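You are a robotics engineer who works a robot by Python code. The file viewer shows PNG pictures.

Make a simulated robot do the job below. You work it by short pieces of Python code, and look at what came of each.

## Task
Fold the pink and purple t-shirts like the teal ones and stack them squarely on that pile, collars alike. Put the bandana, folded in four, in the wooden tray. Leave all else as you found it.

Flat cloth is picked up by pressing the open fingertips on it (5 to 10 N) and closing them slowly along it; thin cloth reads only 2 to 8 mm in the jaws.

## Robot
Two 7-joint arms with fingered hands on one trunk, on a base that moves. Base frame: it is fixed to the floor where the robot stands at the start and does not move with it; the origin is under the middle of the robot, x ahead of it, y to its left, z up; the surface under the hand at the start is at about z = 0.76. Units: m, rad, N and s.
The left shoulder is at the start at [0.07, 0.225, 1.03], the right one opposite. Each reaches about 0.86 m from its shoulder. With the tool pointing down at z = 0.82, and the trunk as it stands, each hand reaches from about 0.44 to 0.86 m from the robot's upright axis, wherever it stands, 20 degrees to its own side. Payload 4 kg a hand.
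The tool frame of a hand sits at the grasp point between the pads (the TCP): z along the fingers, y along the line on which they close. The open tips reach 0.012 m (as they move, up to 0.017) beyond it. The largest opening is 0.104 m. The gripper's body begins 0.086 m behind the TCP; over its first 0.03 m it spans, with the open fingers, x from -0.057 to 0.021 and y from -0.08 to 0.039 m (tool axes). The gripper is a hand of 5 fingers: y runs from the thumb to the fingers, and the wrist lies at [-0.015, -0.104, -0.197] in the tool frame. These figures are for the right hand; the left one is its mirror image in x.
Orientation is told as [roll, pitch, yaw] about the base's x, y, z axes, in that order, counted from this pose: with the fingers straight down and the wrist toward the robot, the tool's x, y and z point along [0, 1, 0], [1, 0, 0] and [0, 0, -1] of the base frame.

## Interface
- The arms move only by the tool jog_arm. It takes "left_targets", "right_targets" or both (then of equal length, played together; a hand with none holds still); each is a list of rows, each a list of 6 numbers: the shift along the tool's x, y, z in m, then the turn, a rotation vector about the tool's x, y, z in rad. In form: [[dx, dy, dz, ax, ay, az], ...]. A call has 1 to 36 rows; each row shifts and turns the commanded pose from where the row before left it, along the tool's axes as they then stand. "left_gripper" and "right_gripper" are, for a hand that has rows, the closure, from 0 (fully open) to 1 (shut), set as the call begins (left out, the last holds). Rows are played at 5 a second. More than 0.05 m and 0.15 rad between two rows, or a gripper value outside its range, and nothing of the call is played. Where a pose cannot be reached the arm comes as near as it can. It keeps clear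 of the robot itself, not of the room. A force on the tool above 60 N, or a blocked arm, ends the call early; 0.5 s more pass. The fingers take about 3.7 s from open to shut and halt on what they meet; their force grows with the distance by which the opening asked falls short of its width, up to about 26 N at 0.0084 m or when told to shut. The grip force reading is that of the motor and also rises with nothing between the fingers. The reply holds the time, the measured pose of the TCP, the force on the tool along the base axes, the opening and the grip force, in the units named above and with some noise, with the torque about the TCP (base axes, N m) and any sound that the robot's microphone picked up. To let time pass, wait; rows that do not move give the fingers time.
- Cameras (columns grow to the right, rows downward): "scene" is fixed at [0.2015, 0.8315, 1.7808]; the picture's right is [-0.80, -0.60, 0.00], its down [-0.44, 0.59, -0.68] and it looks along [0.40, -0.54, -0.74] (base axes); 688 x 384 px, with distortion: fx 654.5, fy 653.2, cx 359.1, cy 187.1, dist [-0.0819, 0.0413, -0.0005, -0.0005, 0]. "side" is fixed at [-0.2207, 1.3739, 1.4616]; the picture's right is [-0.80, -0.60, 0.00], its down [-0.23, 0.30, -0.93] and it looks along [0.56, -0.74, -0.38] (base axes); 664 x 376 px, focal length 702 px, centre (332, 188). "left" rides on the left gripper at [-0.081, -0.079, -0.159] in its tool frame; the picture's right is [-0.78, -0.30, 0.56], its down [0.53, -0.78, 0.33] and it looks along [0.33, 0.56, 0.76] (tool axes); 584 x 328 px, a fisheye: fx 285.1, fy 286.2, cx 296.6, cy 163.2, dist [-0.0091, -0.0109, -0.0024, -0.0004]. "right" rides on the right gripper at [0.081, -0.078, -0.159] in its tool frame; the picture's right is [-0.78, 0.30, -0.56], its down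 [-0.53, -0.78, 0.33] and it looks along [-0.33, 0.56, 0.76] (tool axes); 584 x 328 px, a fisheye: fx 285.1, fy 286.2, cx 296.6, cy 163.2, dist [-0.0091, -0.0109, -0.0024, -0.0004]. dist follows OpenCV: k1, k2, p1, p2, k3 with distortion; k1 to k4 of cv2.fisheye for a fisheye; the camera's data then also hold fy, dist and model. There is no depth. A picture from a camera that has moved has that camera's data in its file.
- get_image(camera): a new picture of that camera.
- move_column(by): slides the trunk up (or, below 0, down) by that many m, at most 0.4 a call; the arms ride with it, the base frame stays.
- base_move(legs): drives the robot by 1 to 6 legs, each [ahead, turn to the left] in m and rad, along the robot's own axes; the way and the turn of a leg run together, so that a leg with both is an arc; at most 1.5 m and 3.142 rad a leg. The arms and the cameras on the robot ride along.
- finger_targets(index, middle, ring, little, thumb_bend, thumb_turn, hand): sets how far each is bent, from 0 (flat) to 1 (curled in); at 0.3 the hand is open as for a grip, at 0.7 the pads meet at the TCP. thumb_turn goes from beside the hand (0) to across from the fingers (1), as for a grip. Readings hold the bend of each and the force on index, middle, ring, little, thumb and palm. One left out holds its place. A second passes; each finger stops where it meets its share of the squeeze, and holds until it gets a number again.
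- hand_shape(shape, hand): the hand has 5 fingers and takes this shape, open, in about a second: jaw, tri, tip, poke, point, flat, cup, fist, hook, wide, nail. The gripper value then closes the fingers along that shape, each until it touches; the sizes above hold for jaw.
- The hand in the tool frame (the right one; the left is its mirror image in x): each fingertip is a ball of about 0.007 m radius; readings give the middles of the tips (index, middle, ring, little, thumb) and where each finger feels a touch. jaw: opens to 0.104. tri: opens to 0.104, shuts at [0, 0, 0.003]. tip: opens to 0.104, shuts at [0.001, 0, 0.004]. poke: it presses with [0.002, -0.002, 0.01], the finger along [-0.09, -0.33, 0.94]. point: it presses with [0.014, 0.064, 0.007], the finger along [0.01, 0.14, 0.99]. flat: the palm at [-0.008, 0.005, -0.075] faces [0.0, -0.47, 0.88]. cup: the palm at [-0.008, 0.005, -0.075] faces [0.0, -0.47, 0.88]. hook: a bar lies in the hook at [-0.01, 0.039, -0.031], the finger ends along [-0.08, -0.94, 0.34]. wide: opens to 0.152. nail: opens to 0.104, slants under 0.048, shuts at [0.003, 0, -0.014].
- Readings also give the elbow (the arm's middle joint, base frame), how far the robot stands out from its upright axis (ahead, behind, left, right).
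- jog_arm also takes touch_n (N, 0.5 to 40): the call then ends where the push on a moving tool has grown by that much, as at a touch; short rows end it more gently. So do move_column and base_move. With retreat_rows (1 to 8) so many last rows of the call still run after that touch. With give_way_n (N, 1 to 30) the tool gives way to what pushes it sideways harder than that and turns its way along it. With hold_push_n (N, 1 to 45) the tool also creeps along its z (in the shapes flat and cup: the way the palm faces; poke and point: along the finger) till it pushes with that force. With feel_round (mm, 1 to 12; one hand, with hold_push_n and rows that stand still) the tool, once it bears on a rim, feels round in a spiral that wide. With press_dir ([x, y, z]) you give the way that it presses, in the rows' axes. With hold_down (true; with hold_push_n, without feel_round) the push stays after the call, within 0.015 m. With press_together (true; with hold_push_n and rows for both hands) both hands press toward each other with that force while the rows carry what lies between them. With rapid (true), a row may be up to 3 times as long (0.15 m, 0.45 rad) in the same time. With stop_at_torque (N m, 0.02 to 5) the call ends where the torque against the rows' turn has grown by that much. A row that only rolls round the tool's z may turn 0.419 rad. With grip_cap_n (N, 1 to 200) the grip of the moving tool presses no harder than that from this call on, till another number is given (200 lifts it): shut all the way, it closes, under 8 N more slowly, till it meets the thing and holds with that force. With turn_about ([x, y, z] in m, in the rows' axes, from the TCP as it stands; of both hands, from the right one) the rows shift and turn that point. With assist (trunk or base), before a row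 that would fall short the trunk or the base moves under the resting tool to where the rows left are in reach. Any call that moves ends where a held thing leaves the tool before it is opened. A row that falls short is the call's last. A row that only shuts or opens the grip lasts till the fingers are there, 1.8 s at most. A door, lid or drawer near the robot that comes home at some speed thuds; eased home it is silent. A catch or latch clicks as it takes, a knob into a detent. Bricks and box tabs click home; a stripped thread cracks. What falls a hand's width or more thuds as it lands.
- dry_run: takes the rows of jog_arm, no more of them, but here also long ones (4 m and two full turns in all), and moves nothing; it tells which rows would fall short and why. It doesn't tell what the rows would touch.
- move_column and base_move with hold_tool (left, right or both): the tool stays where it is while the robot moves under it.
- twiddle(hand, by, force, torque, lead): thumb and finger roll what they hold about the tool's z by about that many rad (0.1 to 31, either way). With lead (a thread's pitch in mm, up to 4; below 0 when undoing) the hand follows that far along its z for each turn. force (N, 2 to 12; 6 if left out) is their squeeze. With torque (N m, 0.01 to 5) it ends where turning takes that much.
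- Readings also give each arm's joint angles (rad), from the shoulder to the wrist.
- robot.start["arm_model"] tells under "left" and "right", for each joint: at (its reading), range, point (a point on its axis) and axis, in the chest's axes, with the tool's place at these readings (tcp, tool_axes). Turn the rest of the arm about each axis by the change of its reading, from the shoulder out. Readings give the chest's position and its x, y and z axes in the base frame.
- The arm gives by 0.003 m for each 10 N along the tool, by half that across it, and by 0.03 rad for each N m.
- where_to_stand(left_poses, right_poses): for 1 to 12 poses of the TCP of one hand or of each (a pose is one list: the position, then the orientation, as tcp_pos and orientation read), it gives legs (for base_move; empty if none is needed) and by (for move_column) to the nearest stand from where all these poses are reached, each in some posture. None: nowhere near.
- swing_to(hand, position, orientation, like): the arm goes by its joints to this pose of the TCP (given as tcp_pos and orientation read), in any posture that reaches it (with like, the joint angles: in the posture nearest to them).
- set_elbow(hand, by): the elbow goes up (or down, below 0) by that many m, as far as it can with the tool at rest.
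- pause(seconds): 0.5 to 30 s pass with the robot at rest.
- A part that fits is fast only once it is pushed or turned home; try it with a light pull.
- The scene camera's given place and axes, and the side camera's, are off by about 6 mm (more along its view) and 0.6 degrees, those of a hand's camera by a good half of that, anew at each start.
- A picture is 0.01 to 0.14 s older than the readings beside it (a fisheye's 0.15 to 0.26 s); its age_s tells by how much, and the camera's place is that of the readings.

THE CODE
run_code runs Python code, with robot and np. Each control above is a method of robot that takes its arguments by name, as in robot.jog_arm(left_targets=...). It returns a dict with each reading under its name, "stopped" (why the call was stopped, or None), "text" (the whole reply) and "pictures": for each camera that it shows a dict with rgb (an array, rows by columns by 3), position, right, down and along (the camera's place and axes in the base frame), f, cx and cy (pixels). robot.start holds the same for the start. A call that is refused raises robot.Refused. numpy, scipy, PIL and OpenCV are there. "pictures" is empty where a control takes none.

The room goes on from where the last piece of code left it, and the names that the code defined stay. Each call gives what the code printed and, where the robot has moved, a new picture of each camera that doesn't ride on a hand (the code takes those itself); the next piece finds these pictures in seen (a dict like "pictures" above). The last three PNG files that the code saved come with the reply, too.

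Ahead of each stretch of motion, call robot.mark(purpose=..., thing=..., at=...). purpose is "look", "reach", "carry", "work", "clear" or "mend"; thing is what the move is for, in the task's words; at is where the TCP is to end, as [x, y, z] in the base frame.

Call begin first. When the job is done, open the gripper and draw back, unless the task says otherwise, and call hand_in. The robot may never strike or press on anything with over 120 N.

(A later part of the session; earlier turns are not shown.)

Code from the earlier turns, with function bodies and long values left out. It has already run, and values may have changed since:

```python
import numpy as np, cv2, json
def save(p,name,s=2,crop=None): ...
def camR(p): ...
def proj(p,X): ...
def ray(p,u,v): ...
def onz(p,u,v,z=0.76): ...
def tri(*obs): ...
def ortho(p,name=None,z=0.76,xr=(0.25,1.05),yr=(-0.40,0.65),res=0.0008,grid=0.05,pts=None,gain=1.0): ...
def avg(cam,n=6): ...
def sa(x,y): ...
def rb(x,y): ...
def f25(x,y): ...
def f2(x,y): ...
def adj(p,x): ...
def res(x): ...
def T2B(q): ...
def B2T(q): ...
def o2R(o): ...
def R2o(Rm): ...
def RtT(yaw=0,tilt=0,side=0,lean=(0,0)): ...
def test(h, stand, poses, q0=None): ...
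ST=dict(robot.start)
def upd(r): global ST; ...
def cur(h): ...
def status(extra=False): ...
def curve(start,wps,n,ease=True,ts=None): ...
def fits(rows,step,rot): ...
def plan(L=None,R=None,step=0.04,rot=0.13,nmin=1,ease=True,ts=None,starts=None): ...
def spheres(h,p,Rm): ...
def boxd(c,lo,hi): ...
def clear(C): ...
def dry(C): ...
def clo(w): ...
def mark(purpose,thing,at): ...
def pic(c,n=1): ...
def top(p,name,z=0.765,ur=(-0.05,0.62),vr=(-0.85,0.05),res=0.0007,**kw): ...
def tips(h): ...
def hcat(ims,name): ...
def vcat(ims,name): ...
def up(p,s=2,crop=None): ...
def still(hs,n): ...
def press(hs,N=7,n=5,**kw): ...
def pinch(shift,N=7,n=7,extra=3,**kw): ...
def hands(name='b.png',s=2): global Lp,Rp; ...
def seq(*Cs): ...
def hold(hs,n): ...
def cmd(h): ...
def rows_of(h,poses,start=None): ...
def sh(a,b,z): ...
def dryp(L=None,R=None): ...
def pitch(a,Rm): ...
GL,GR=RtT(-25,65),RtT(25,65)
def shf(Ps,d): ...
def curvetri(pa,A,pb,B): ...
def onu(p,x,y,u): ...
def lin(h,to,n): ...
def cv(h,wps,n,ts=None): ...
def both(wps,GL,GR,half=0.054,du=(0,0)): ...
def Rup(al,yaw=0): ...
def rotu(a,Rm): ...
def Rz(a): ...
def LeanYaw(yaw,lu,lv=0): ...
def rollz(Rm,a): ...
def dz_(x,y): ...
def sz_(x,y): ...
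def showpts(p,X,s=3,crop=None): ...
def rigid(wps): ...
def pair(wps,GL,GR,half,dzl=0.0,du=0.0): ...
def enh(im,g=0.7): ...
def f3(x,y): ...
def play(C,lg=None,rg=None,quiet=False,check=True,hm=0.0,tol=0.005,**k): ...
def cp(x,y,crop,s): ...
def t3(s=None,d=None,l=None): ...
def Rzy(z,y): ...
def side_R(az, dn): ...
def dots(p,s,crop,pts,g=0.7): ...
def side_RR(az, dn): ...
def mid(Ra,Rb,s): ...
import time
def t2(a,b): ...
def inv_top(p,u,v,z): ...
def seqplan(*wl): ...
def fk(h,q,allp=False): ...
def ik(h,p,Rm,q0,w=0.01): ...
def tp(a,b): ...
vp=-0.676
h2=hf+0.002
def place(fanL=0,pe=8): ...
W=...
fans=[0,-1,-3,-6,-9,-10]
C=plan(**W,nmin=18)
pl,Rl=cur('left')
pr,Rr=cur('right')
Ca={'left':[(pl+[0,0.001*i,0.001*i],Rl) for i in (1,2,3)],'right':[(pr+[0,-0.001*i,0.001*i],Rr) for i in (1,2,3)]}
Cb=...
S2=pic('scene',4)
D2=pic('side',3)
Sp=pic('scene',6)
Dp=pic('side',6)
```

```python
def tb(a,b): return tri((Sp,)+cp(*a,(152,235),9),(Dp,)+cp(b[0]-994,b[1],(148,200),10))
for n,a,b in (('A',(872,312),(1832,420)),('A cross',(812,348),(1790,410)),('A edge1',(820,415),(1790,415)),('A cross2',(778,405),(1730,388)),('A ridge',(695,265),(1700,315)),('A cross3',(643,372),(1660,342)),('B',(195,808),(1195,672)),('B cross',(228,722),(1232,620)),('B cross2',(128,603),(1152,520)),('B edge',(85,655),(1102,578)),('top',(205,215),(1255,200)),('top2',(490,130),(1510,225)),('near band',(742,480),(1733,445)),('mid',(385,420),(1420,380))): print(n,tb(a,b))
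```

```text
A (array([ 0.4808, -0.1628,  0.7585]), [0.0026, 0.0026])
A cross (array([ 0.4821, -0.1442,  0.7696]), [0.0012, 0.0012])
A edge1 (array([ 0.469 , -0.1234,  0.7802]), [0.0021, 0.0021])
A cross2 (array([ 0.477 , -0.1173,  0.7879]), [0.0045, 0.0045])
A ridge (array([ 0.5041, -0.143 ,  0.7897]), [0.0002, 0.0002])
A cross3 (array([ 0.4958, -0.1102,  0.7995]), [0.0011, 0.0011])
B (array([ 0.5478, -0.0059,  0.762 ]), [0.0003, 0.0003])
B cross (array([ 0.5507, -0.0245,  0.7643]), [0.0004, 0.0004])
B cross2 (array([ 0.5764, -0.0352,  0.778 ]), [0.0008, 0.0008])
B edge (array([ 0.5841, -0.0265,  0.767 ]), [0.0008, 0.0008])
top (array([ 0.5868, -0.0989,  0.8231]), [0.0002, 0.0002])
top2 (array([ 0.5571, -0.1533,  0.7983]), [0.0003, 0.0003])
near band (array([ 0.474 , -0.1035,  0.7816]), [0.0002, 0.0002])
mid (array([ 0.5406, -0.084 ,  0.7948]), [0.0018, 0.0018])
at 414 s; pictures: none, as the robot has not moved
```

```python
GA=np.array([0.478,-0.140,0.779])
mark('reach','bandana corner',GA)
C=plan(L=[((0.15,-0.30,0.92),RtT(-10,38)),((0.285,-0.145,0.86),RtT(0,30))],R=[((-0.02,-0.72,0.98),RtT(25,45)),((0.0,-0.50,1.0),RtT(45,40))])
print(len(C['left']),clear(C)); play(C,lg=clo(0.04),quiet=True)
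upd(robot.base_move(legs=[[0.135,0.0]])); status(True)
Lp=pic('left',3); vcat([enh(up(Lp,3,(60,0,584,328)))],'z1.png')
```

```text
13 {'left': {'shelf': np.float64(0.164), 'wall': np.float64(0.263), 'table': np.float64(0.107)}, 'right': {'shelf': np.float64(0.258), 'wall': np.float64(0.548), 'table': np.float64(0.171)}, 'hands': np.float64(0.263)}
t 418.7 stopped None base [-0.291 -0.324] hd 0.4 chest z 1.2003
  left [ 0.4195 -0.1461  0.8606] rpy [ -0. -30.  -0.] F [ 0.  -1.8  1.2] open 0.0405 grip 0.1 ff [0.0, 0.1, 0.0, 0.1, 0.1, 0.0] elb [0.01 0.08 1.04]
     q [0.937, 0.625, -1.3, 1.473, -0.089, -0.81, 1.412] tips [[-0.0056, 0.0275, 0.0044], [0.011, 0.0274, 0.0041], [0.0271, 0.0273, -0.0002], [0.0426, 0.0297, -0.0122], [0.0, -0.0281, 0.0032]]
  right [ 0.1318 -0.5003  1.0008] rpy [ -0. -40.  45.] F [ 1.4 -1.   2.4] open 0.0316 grip 0.0 ff [0.1, 0.0, 0.0, 0.0, 0.0, 0.0] elb [-0.26 -0.72  0.92]
     q [-0.236, 0.548, 0.251, 2.417, 1.311, -0.932, -0.497] tips [[0.0058, 0.0223, 0.0036], [-0.0111, 0.0221, 0.0045], [-0.0266, 0.0222, 0.0007], [-0.0426, 0.0244, -0.0122], [0.0001, -0.0225, 0.0031]]
at 419 s; pictures: scene, side, z1.png
```

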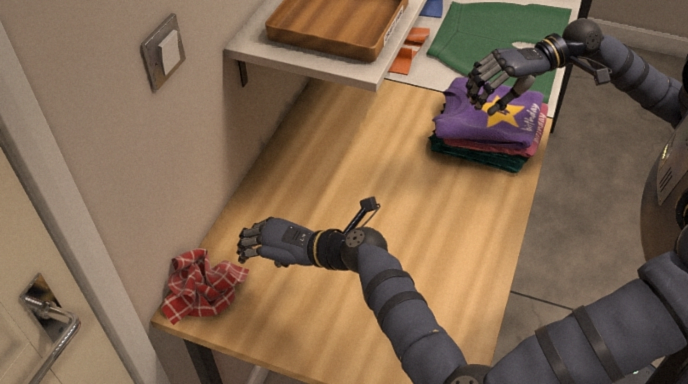

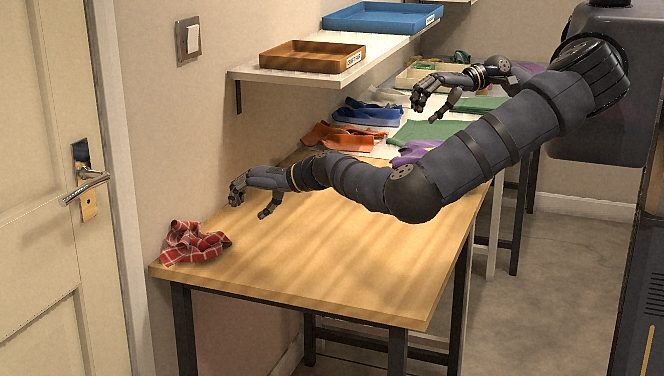

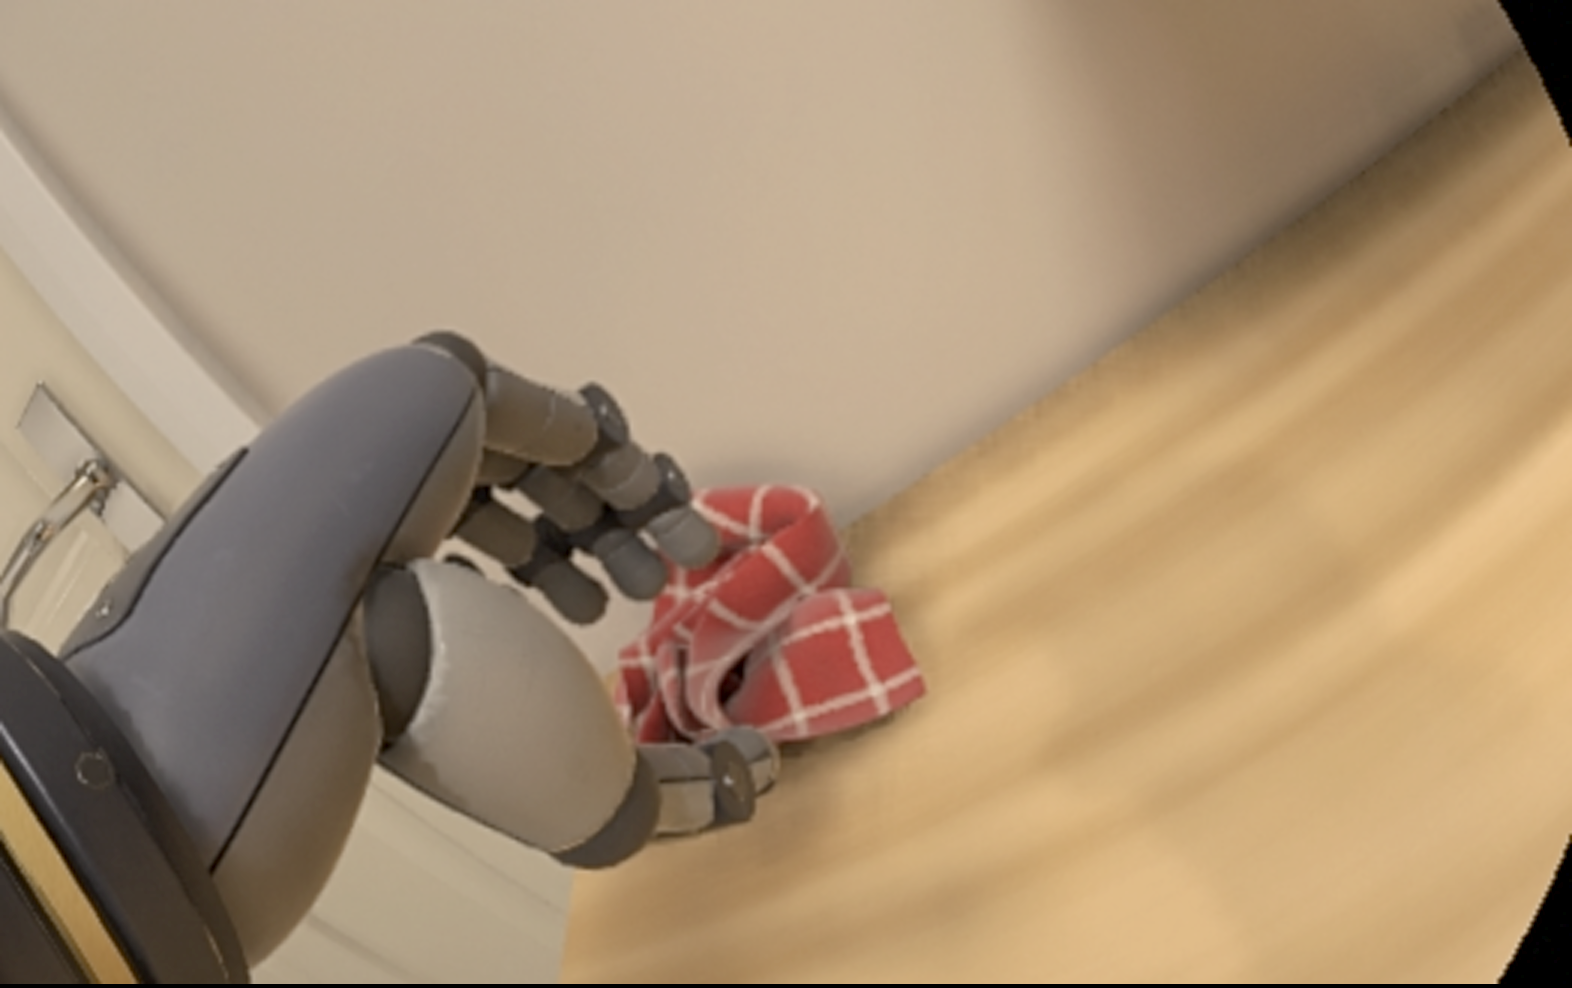

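```python
def tl(a,l): return tri((Sp,)+cp(*a,(152,235),9),(Lp,)+cp(*l,(60,0),3))
for n,a,l in (('A',(872,312),(927,692)),('cross1',(812,348),(877,690)),('edge@line1',(820,415),(887,712)),('cross2',(778,405),(798,718)),('cross far',(695,265),(850,622)),('cross4',(643,372),(779,645)),('far edge@line1',(830,293),(921,670)),('far edge@line2',(703,240),(890,608))): print(n,tl(a,l))
hcat([enh(up(Lp,9,(270,150,380,260)),0.75),enh(up(Sp,12,(200,245,260,300)),0.75)],'z1.png')
```

```text
A (array([ 0.4744, -0.1588,  0.7662]), [0.0006, 0.0006])
cross1 (array([ 0.4802, -0.1434,  0.7718]), [0.0002, 0.0002])
edge@line1 (array([ 0.4796, -0.1389,  0.7578]), [0.0029, 0.0029])
cross2 (array([ 0.4731, -0.1198,  0.7855]), [0.0008, 0.0008])
cross far (array([ 0.5054, -0.1446,  0.7852]), [0.0012, 0.0012])
cross4 (array([ 0.5035, -0.117 ,  0.7901]), [0.0023, 0.0023])
far edge@line1 (array([ 0.4842, -0.1592,  0.7674]), [0.0008, 0.0008])
far edge@line2 (array([ 0.5118, -0.1568,  0.7759]), [0.0007, 0.0007])
at 419 s; pictures: z1.png
```

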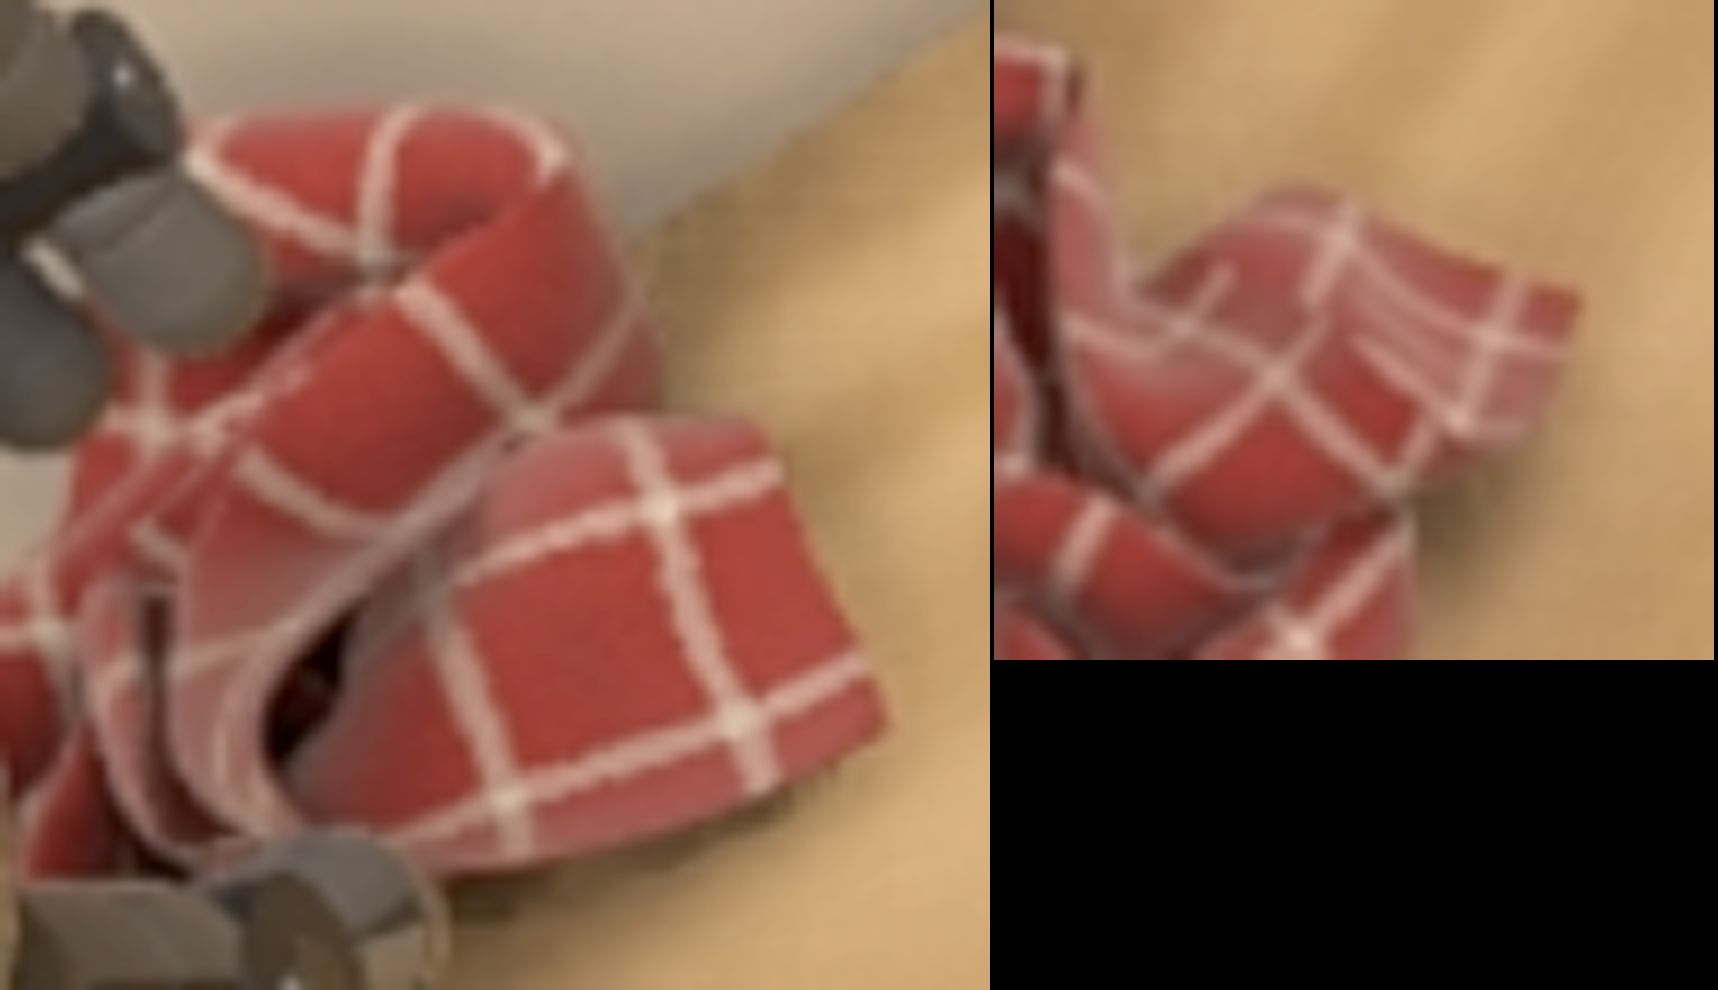

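```python
RA=LeanYaw(0,30,10)
def thumb_at(Rm,w): return Rm@np.array([0,-w,0.003])
P1=np.array([0.452,-0.135,0.7695])-thumb_at(RA,0.025); P2=P1+[0.013,0,0]; P3=np.array([0.484,-0.135,0.772])-thumb_at(RA,0.007); print(P1,P2,P3)
mark('reach','bandana corner',P3)
C=plan(L=[(P1+[-0.012,0,0.03],RA),(P1+[0,0,0.003],RA),(P2,RA)],ts=[5,8,10],nmin=10)
print(clear(C)); play(C,lg=clo(0.036))
La=pic('left',1)
play({'left':lin('left',(P3,RA),6)+[(P3,RA)]*3},lg=1.0); print(ST['left_fingertips'])
Lp=pic('left',1); hcat([enh(up(La,5,(230,130,410,300)),0.75),enh(up(Lp,5,(230,130,410,300)),0.75)],'z1.png')
```

```text
[ 0.47216691 -0.13661103  0.78449   ] [ 0.48516691 -0.13661103  0.78449   ] [ 0.48857231 -0.13580923  0.77803648]
{'left': {'shelf': np.float64(0.168), 'wall': np.float64(0.063), 'table': np.float64(0.031)}}
t 421.2 stopped None base [-0.291 -0.324] hd 0.4 chest z 1.2003
  left [ 0.4847 -0.1371  0.7852] rpy [ 11. -30.  -3.] F [-3.4 -2.5  4.4] open 0.0351 grip 0.1 ff [0.0, 0.0, 0.0, 0.1, 3.5, 0.0] elb [ 0.04 -0.01  1.02]
  right [ 0.1321 -0.5005  1.0005] rpy [ -0. -40.  45.] F [ 1.6 -0.8  3. ] open 0.0316 grip 0.1 ff [0.1, 0.0, 0.0, 0.0, 0.0, 0.0] elb [-0.26 -0.72  0.92]
t 423.1 stopped None base [-0.291 -0.324] hd 0.4 chest z 1.2002
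  left [ 0.4897 -0.135   0.7789] rpy [ 11. -30.  -3.] F [-1.6 -0.7 -0.1] open 0.0 grip 25.7 ff [0.1, 0.0, 0.0, 0.0, 0.1, 0.1] elb [ 0.05 -0.02  1.02]
  right [ 0.1327 -0.5002  1.0003] rpy [ -0. -40.  45.] F [ 2.  -1.2  2.8] open 0.0316 grip 0.1 ff [0.1, 0.1, 0.0, 0.0, 0.0, 0.0] elb [-0.26 -0.72  0.92]
[[-0.0064, 0.0046, 0.0048], [0.0111, 0.0042, 0.0052], [0.0262, 0.0003, 0.0003], [0.0427, 0.0027, -0.0119], [-0.0011, -0.01, 0.0039]]
at 423 s; pictures: scene, side, z1.png
```

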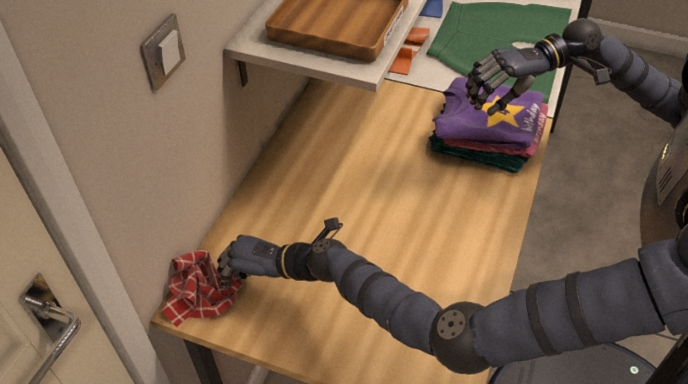

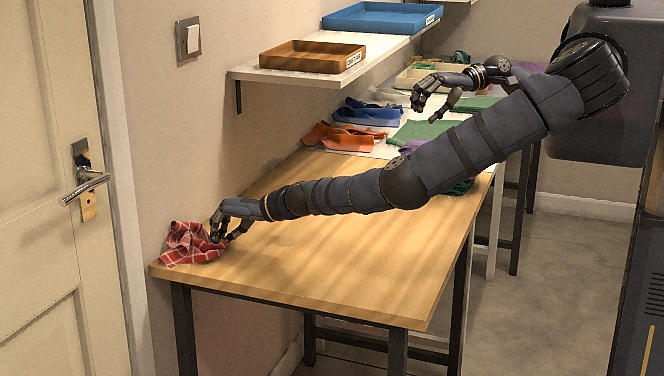

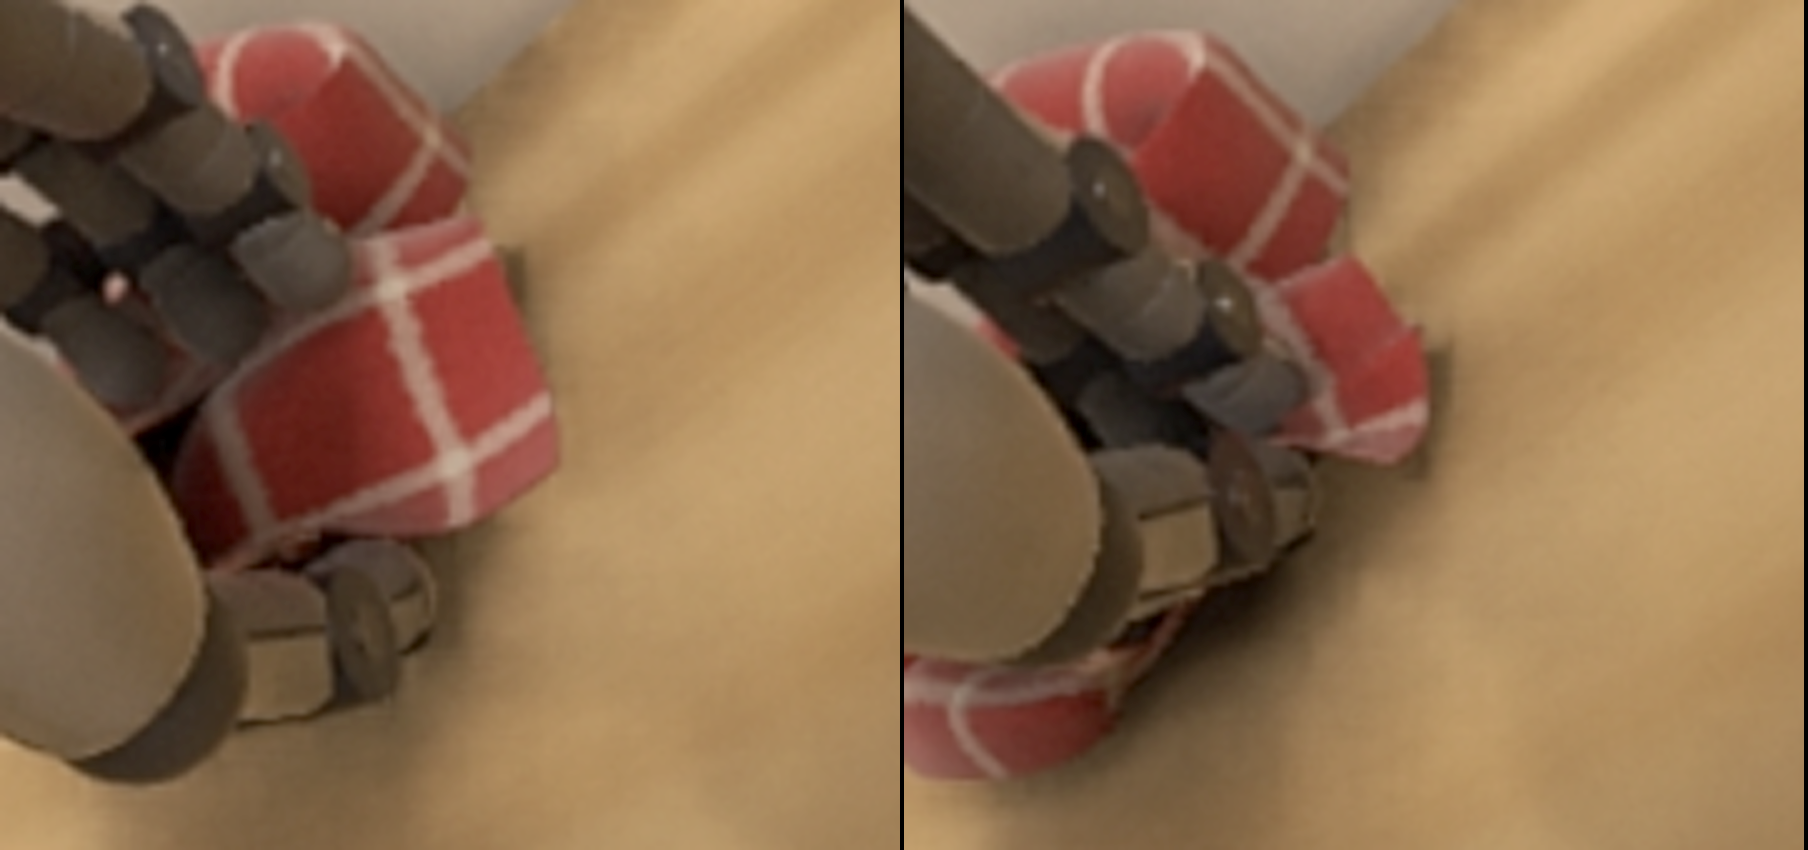

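```python
mark('work','bandana: shake it open',(0.2,-0.24,1.24))
C=plan(L=[((0.46,-0.145,0.86),LeanYaw(-5,28,6)),((0.36,-0.19,1.05),RtT(-25,25)),((0.22,-0.24,1.24),RtT(-45,25))],step=0.045)
print(len(C['left']),clear(C)); play(C); time.sleep(1.5)
Sp=pic('scene',3); Dp=pic('side',3); Rp=pic('right',2)
vcat([up(Rp,2),np.hstack([enh(up(Sp,3,(250,0,520,300))),enh(up(Dp,3,(230,0,480,300)))])],'z1.png')
```

```text
16 {'left': {'shelf': np.float64(0.143), 'wall': np.float64(0.064), 'table': np.float64(0.044)}}
t 427.1 stopped None base [-0.291 -0.324] hd 0.4 chest z 1.2006
  left [ 0.219  -0.2413  1.2389] rpy [  0. -25. -45.] F [-0.8 -2.3  0.3] open 0.0 grip 11.6 ff [0.1, 0.0, 0.0, 0.0, 0.0, 0.0] elb [-0.01  0.16  1.25]
  right [ 0.1327 -0.5002  1.0004] rpy [ -0. -40.  45.] F [ 2.3 -0.8  2.2] open 0.0316 grip 0.1 ff [0.0, 0.0, 0.1, 0.0, 0.1, 0.0] elb [-0.26 -0.72  0.92]
at 429 s; pictures: scene, side, z1.png
```

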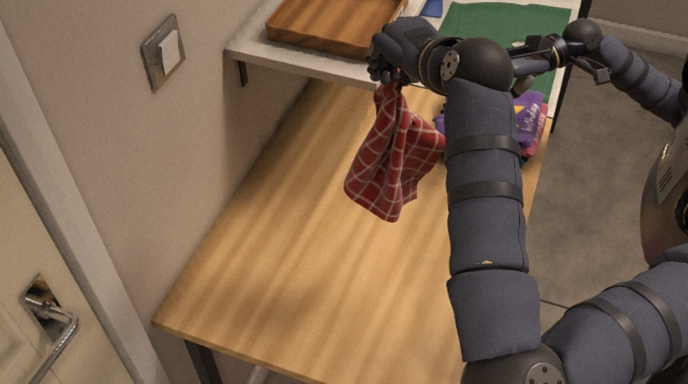

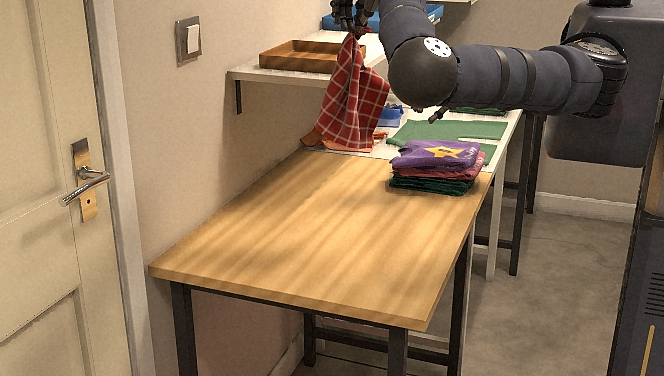

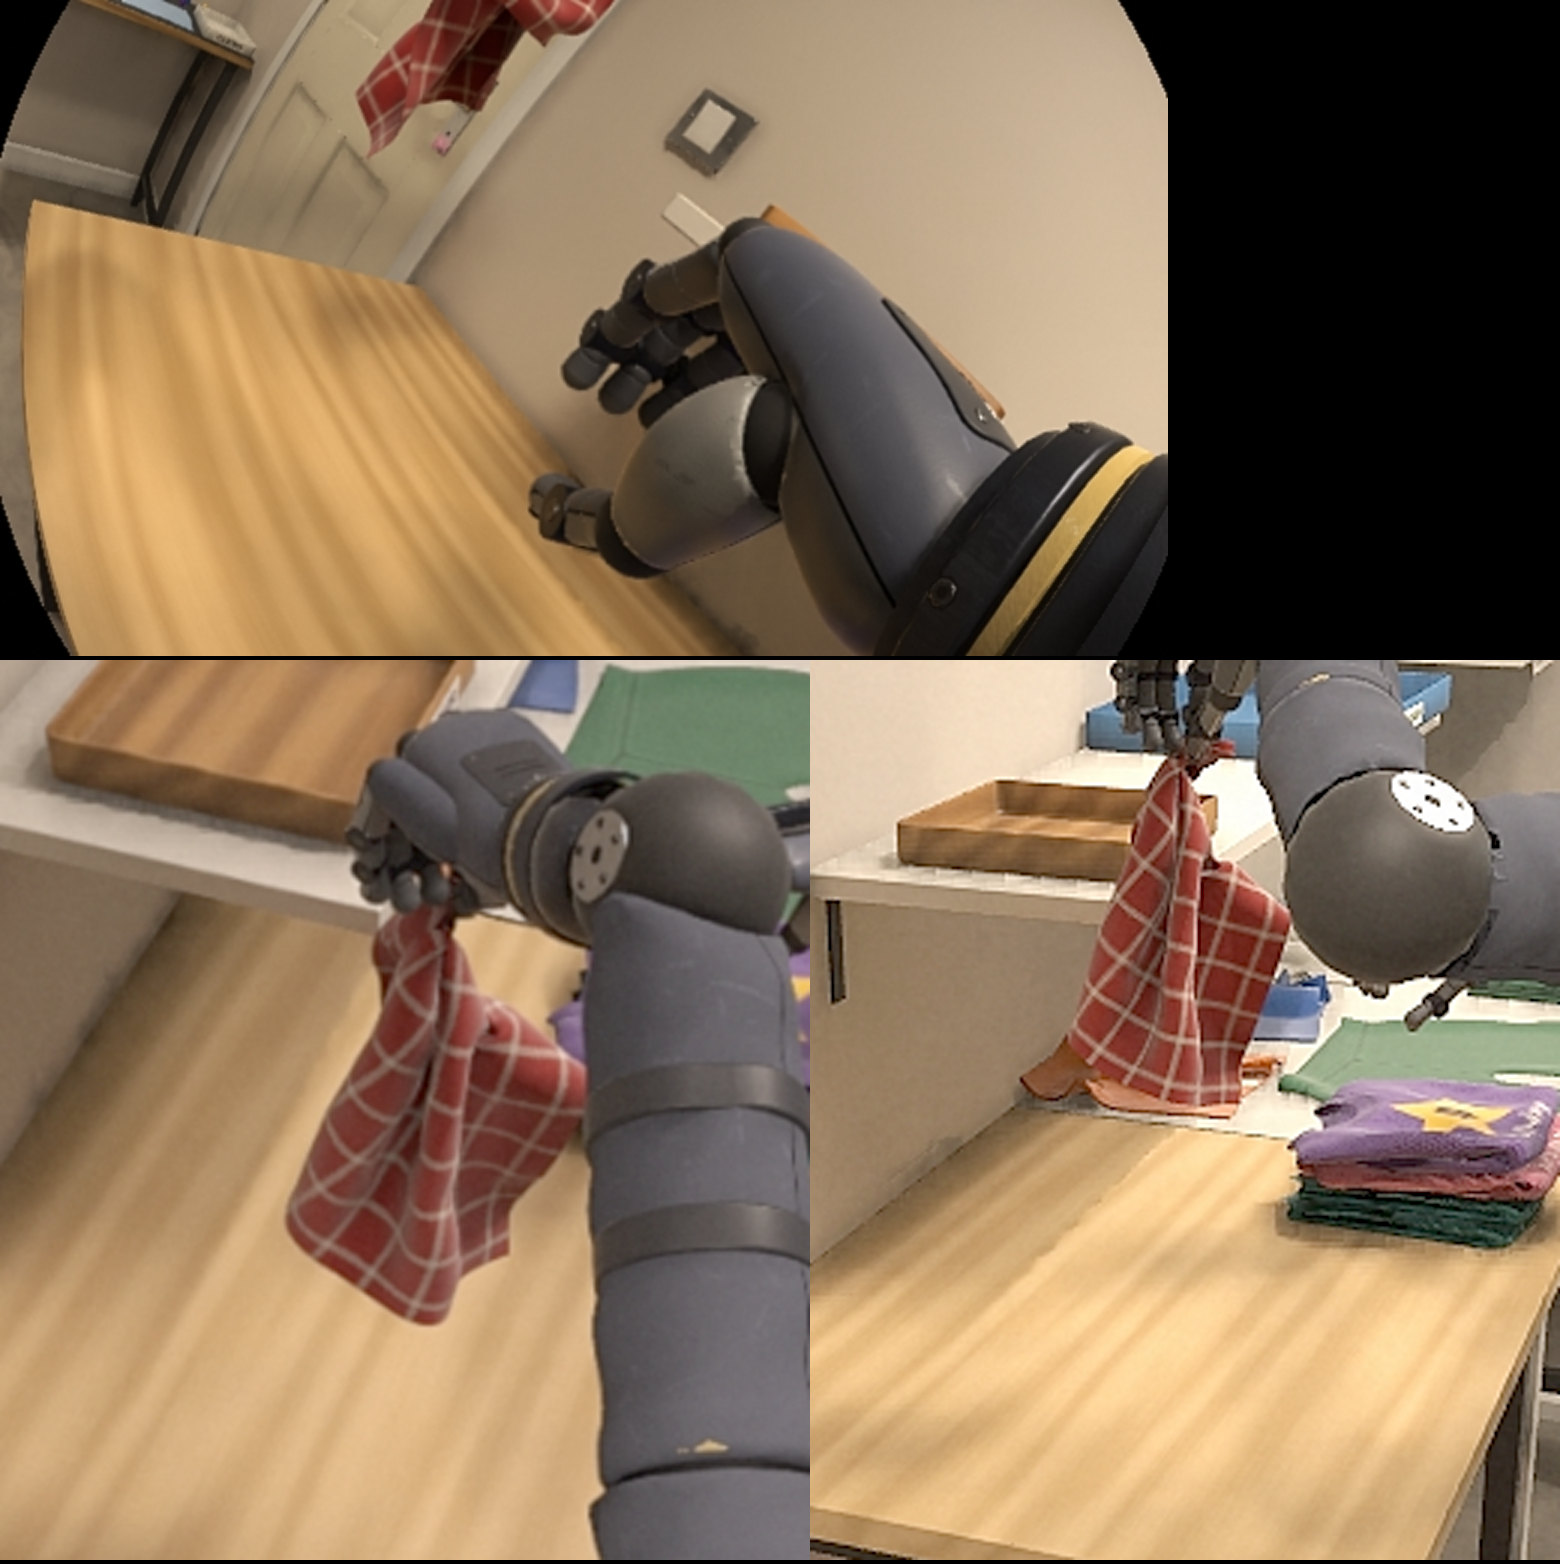

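```python
Sp=pic('scene',5); Dp=pic('side',5); Rp=pic('right',4); Lp=pic('left',4)
hcat([enh(up(Sp,7,(335,70,455,230)),0.7),enh(up(Dp,8,(300,20,400,160)),0.7)],'z1.png')
vcat([enh(up(Rp,8,(160,0,320,90))),enh(up(Lp,3,(130,80,584,328)))],'z2.png'); print(ST['left_fingertips'])
```

```text
[[-0.0048, 0.0055, 0.0054], [0.0128, 0.0018, 0.0035], [0.0262, 0.0003, 0.0003], [0.0427, 0.0027, -0.0119], [-0.0008, -0.0069, 0.0038]]
at 430 s; pictures: z1.png, z2.png
```

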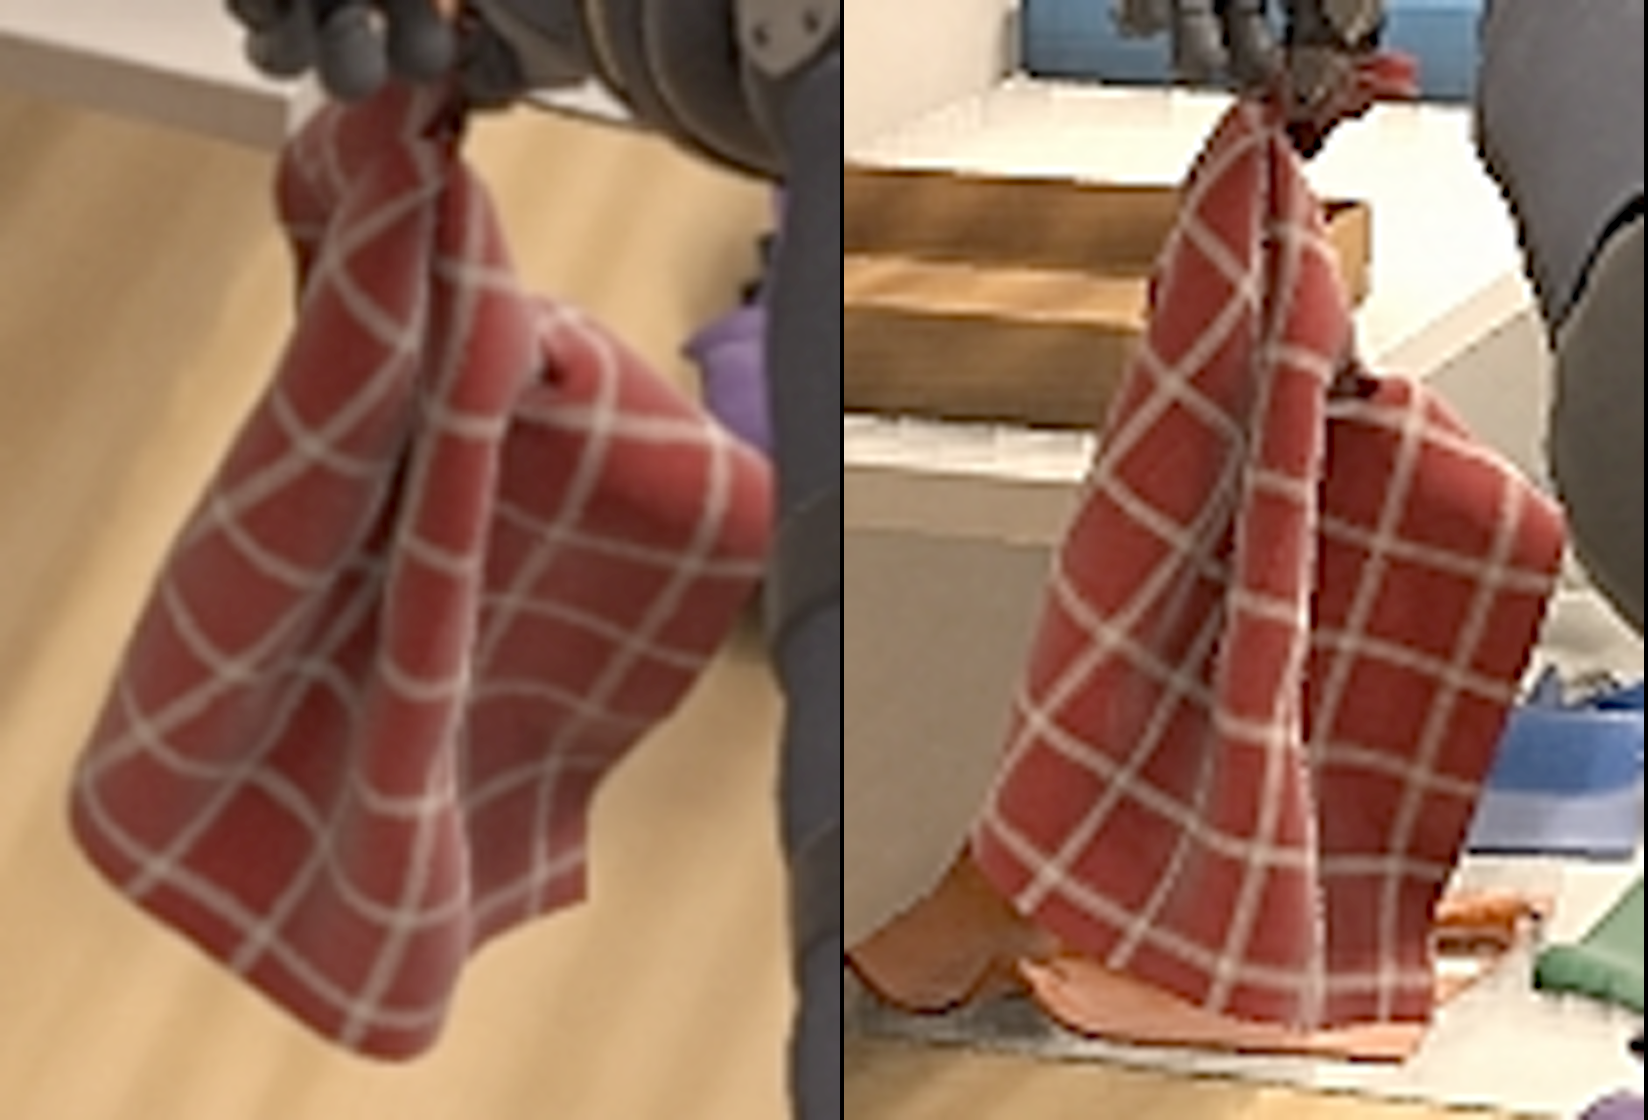

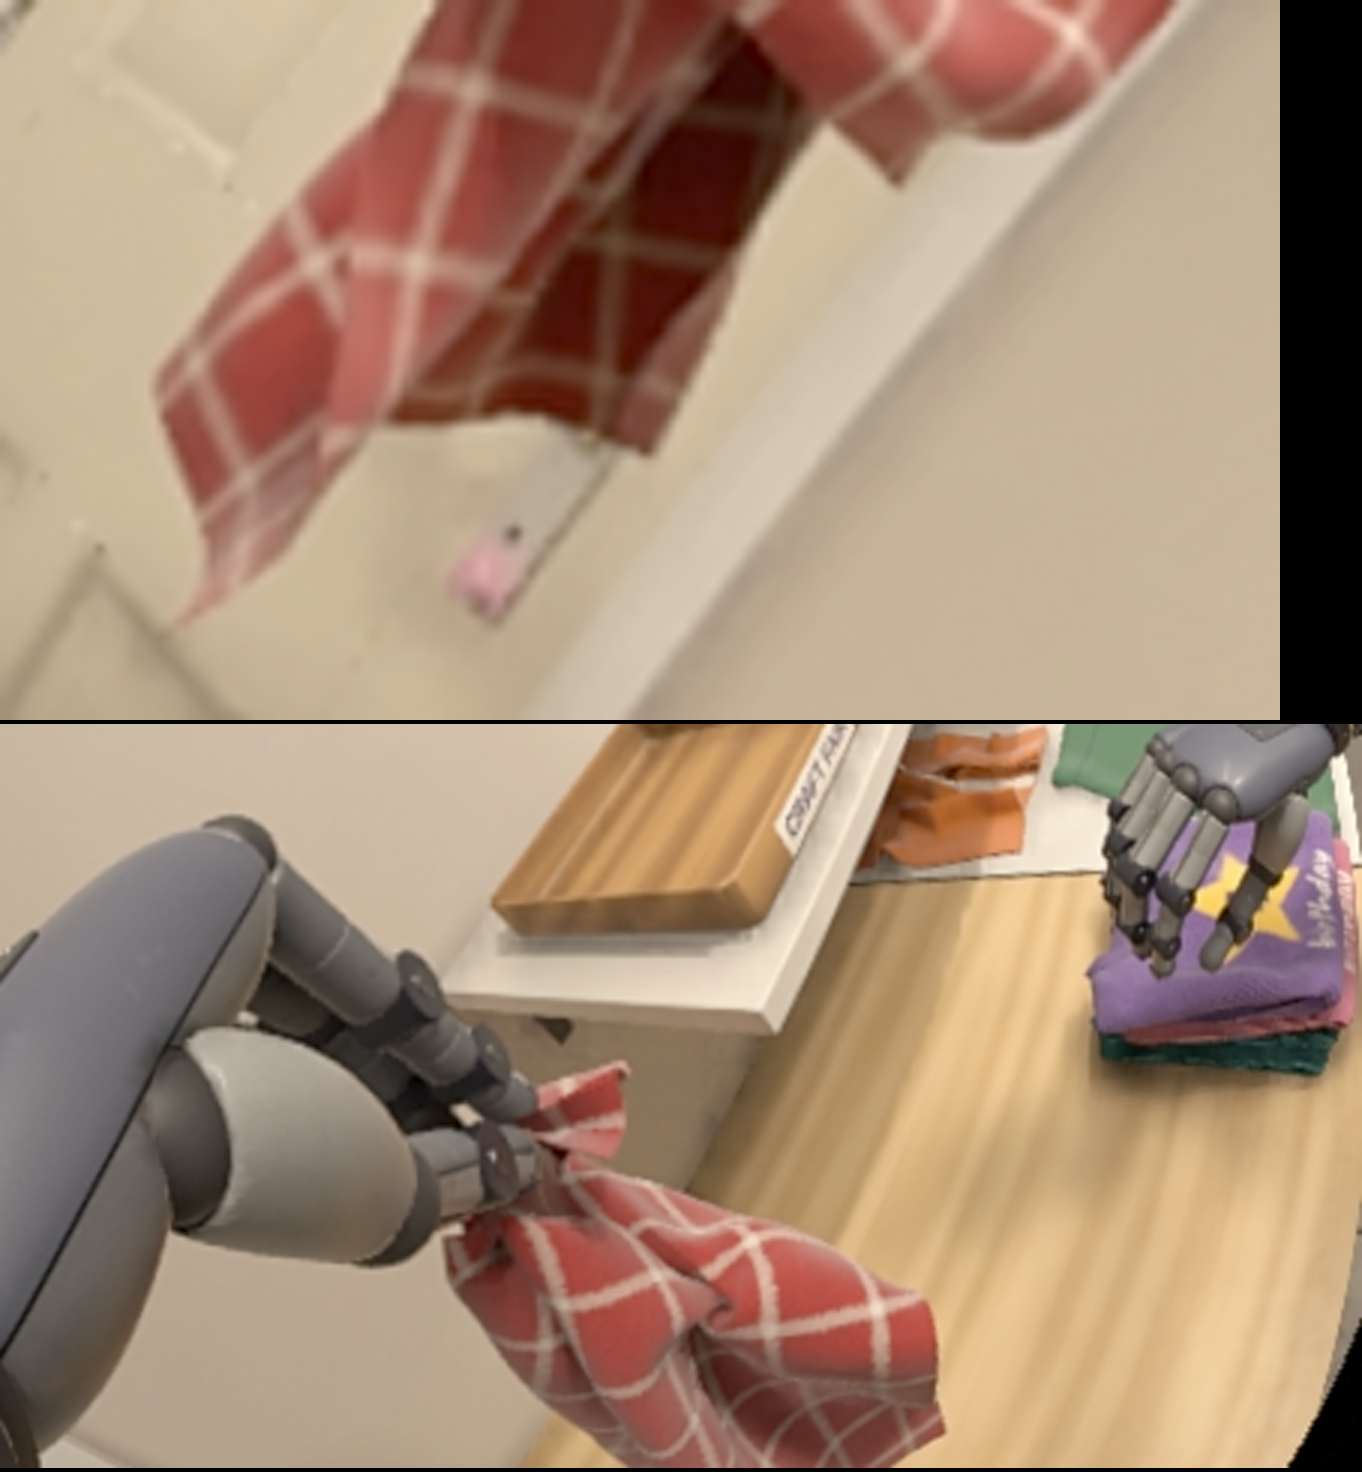

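```python
def t4(s=None,d=None,r=None,l=None):
    o=[]
    if s: o.append((Sp,)+cp(*s,(335,70),7))
    if d: o.append((Dp,)+cp(d[0]-844,d[1],(300,20),8))
    if r: o.append((Rp,)+cp(*r,(160,0),8))
    if l: o.append((Lp,)+cp(l[0],l[1]-724,(130,80),3))
    return tri(*o)
print('corner',t4((586,902),(1432,1020)), proj(Rp,t4((586,902),(1432,1020))[0]))
print('cross',t4((540,872),(1388,988)))
print('edge up1',t4((590,762),(1440,872)),'edge up2',t4((632,722),(1478,788)),'edge up3',t4((700,660),(1515,690)))
print('knee',t4(None,(1562,525),None,(935,1295)))
print('bottom',t4((350,1042),(1215,1010)),t4((410,1062),(1305,1025)),t4((240,972),(1118,965)),t4((132,897),(1025,908)),t4((75,830),(975,850)))
for s in ((586,902),(410,1062),(75,830)):
    pass
X=t4((586,902),(1432,1020))[0]; print((proj(Rp,X)-[160,0])*8)
print('rcorner2 ray',Rp['position'],ray(Rp,*cp(900,185,(160,0),8)))
```

```text
corner (array([ 0.1835, -0.2489,  0.9899]), [0.0004, 0.0004]) [184.18175759  74.27798897]
cross (array([ 0.1947, -0.2469,  0.998 ]), [0.0007, 0.0007])
edge up1 (array([ 0.1865, -0.2582,  1.0269]), [0.001, 0.001]) edge up2 (array([ 0.175 , -0.2493,  1.053 ]), [0.0018, 0.0018]) edge up3 (array([ 0.1626, -0.2445,  1.0814]), [0.0, 0.0])
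knee (array([ 0.161 , -0.269 ,  1.1191]), [0.0024, 0.0024])
bottom (array([ 0.2152, -0.1713,  1.0134]), [0.0007, 0.0007]) (array([ 0.1977, -0.1748,  1.0103]), [0.0039, 0.0039]) (array([ 0.2426, -0.176 ,  1.0205]), [0.0008, 0.0008]) (array([ 0.2689, -0.1791,  1.0315]), [0.0007, 0.0007]) (array([ 0.2836, -0.1826,  1.0441]), [0.0009, 0.0009])
[193.45406073 594.22391179]
rcorner2 ray [-0.03853598 -0.55815655  1.0698    ] [0.68734258 0.71822153 0.10824977]
at 430 s; pictures: none, as the robot has not moved
```

```python
G=np.array([0.203,-0.246,1.012])
for az in (15,28):
  for dn in (0,15,30):
    Rg=side_R(az,dn)
    C=plan(R=[(G-0.10*Rg[:,2]+[0,-0.05,0],mid(cur('right')[1],Rg,0.75)),(G-0.06*Rg[:,2],Rg),(G,Rg)])
    print(az,dn,len(C['right']),clear({**C,'left':[cur('left')]*len(C['right'])})['hands'],dryp(None,C['right'])[:200], ik('right',G,Rg,np.array([0.8,0.8,-1.0,2.0,0.5,-0.5,0.0])).round(2))
```

```text
15 0 18 0.191 right hand would fall short: row 4, 5, 6, 7, 8, 9, 10, 11 (row 4: joint 4 at its end (1 is at the shoulder); short by 0.013 m and 0.087 rad; another posture of the arm reaches the last pose; with assi [ 0.64  0.51 -1.22  2.14 -0.33 -0.53 -0.5 ]
15 15 17 0.173 right hand would fall short: row 4, 5, 6, 7, 8, 9, 10 (row 4: joint 4 at its end (1 is at the shoulder); short by 0.018 m and 0.087 rad; another posture of the arm reaches the last pose; with assist t [ 0.89  0.53 -1.32  2.19  0.06 -0.73 -0.45]
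15 30 15 0.144 right hand would fall short: row 3, 4, 5, 6, 7 (row 3: joint 4 at its end (1 is at the shoulder); short by 0.005 m and 0.017 rad; another posture of the arm reaches the last pose; with assist the robo [ 1.1   0.52 -1.35  2.16  0.46 -0.83 -0.42]
28 0 19 0.193 every row is in reach [ 0.77  0.63 -1.27  2.07 -0.1  -0.21 -0.56]
28 15 17 0.177 right hand would fall short: row 6, 7 (row 6: joint 4 at its end (1 is at the shoulder); short by 0.018 m and 0.122 rad; another posture of the arm reaches the last pose; with assist the robot looks f [ 1.08  0.65 -1.46  2.12  0.28 -0.38 -0.53]
28 30 16 0.15 every row is in reach [ 1.28  0.61 -1.51  2.09  0.79 -0.5  -0.66]
at 430 s; pictures: scene, side
```

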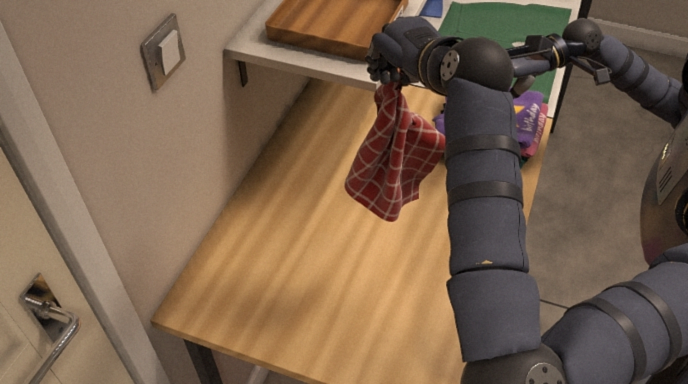

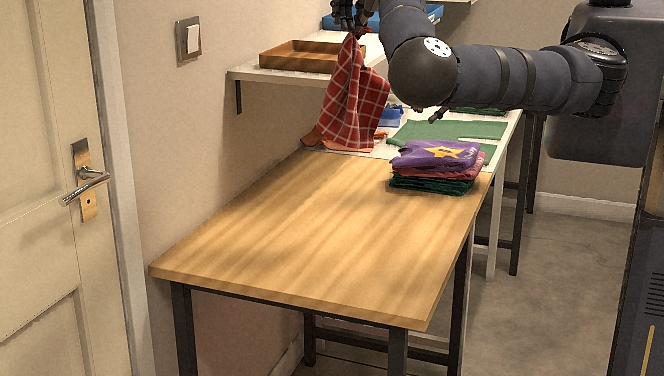

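```python
Rg=side_R(28,27)
mark('reach','bandana corner',G)
C=plan(R=[(G-0.085*Rg[:,2]+[0.005,-0.065,0],mid(cur('right')[1],Rg,0.75)),(G-0.055*Rg[:,2],Rg)])
play(C,rg=clo(0.044)); time.sleep(0.4)
Rp=pic('right',3); Dp=pic('side',3); Sp=pic('scene',3)
P=[G,(0.1835,-0.2489,0.9899)]
hcat([dots(Rp,4,(130,40,400,328),P),dots(Dp,6,(300,20,430,180),P)],'z1.png')
```

```text
t 433.1 stopped None base [-0.291 -0.324] hd 0.4 chest z 1.2002
  left [ 0.2191 -0.241   1.2388] rpy [  0. -25. -45.] F [-0.2 -1.6  0.4] open 0.0 grip 11.6 ff [0.0, 0.0, 0.0, 0.0, 0.0, 0.0] elb [-0.01  0.16  1.25]
  right [ 0.1589 -0.2682  1.0369] rpy [-63.   0. 118.] F [ 2.1 -0.9  2.3] open 0.0432 grip 0.1 ff [0.1, 0.0, 0.0, 0.0, 0.0, 0.1] elb [-0.04 -0.66  0.95]
at 433 s; pictures: scene, side, z1.png
```

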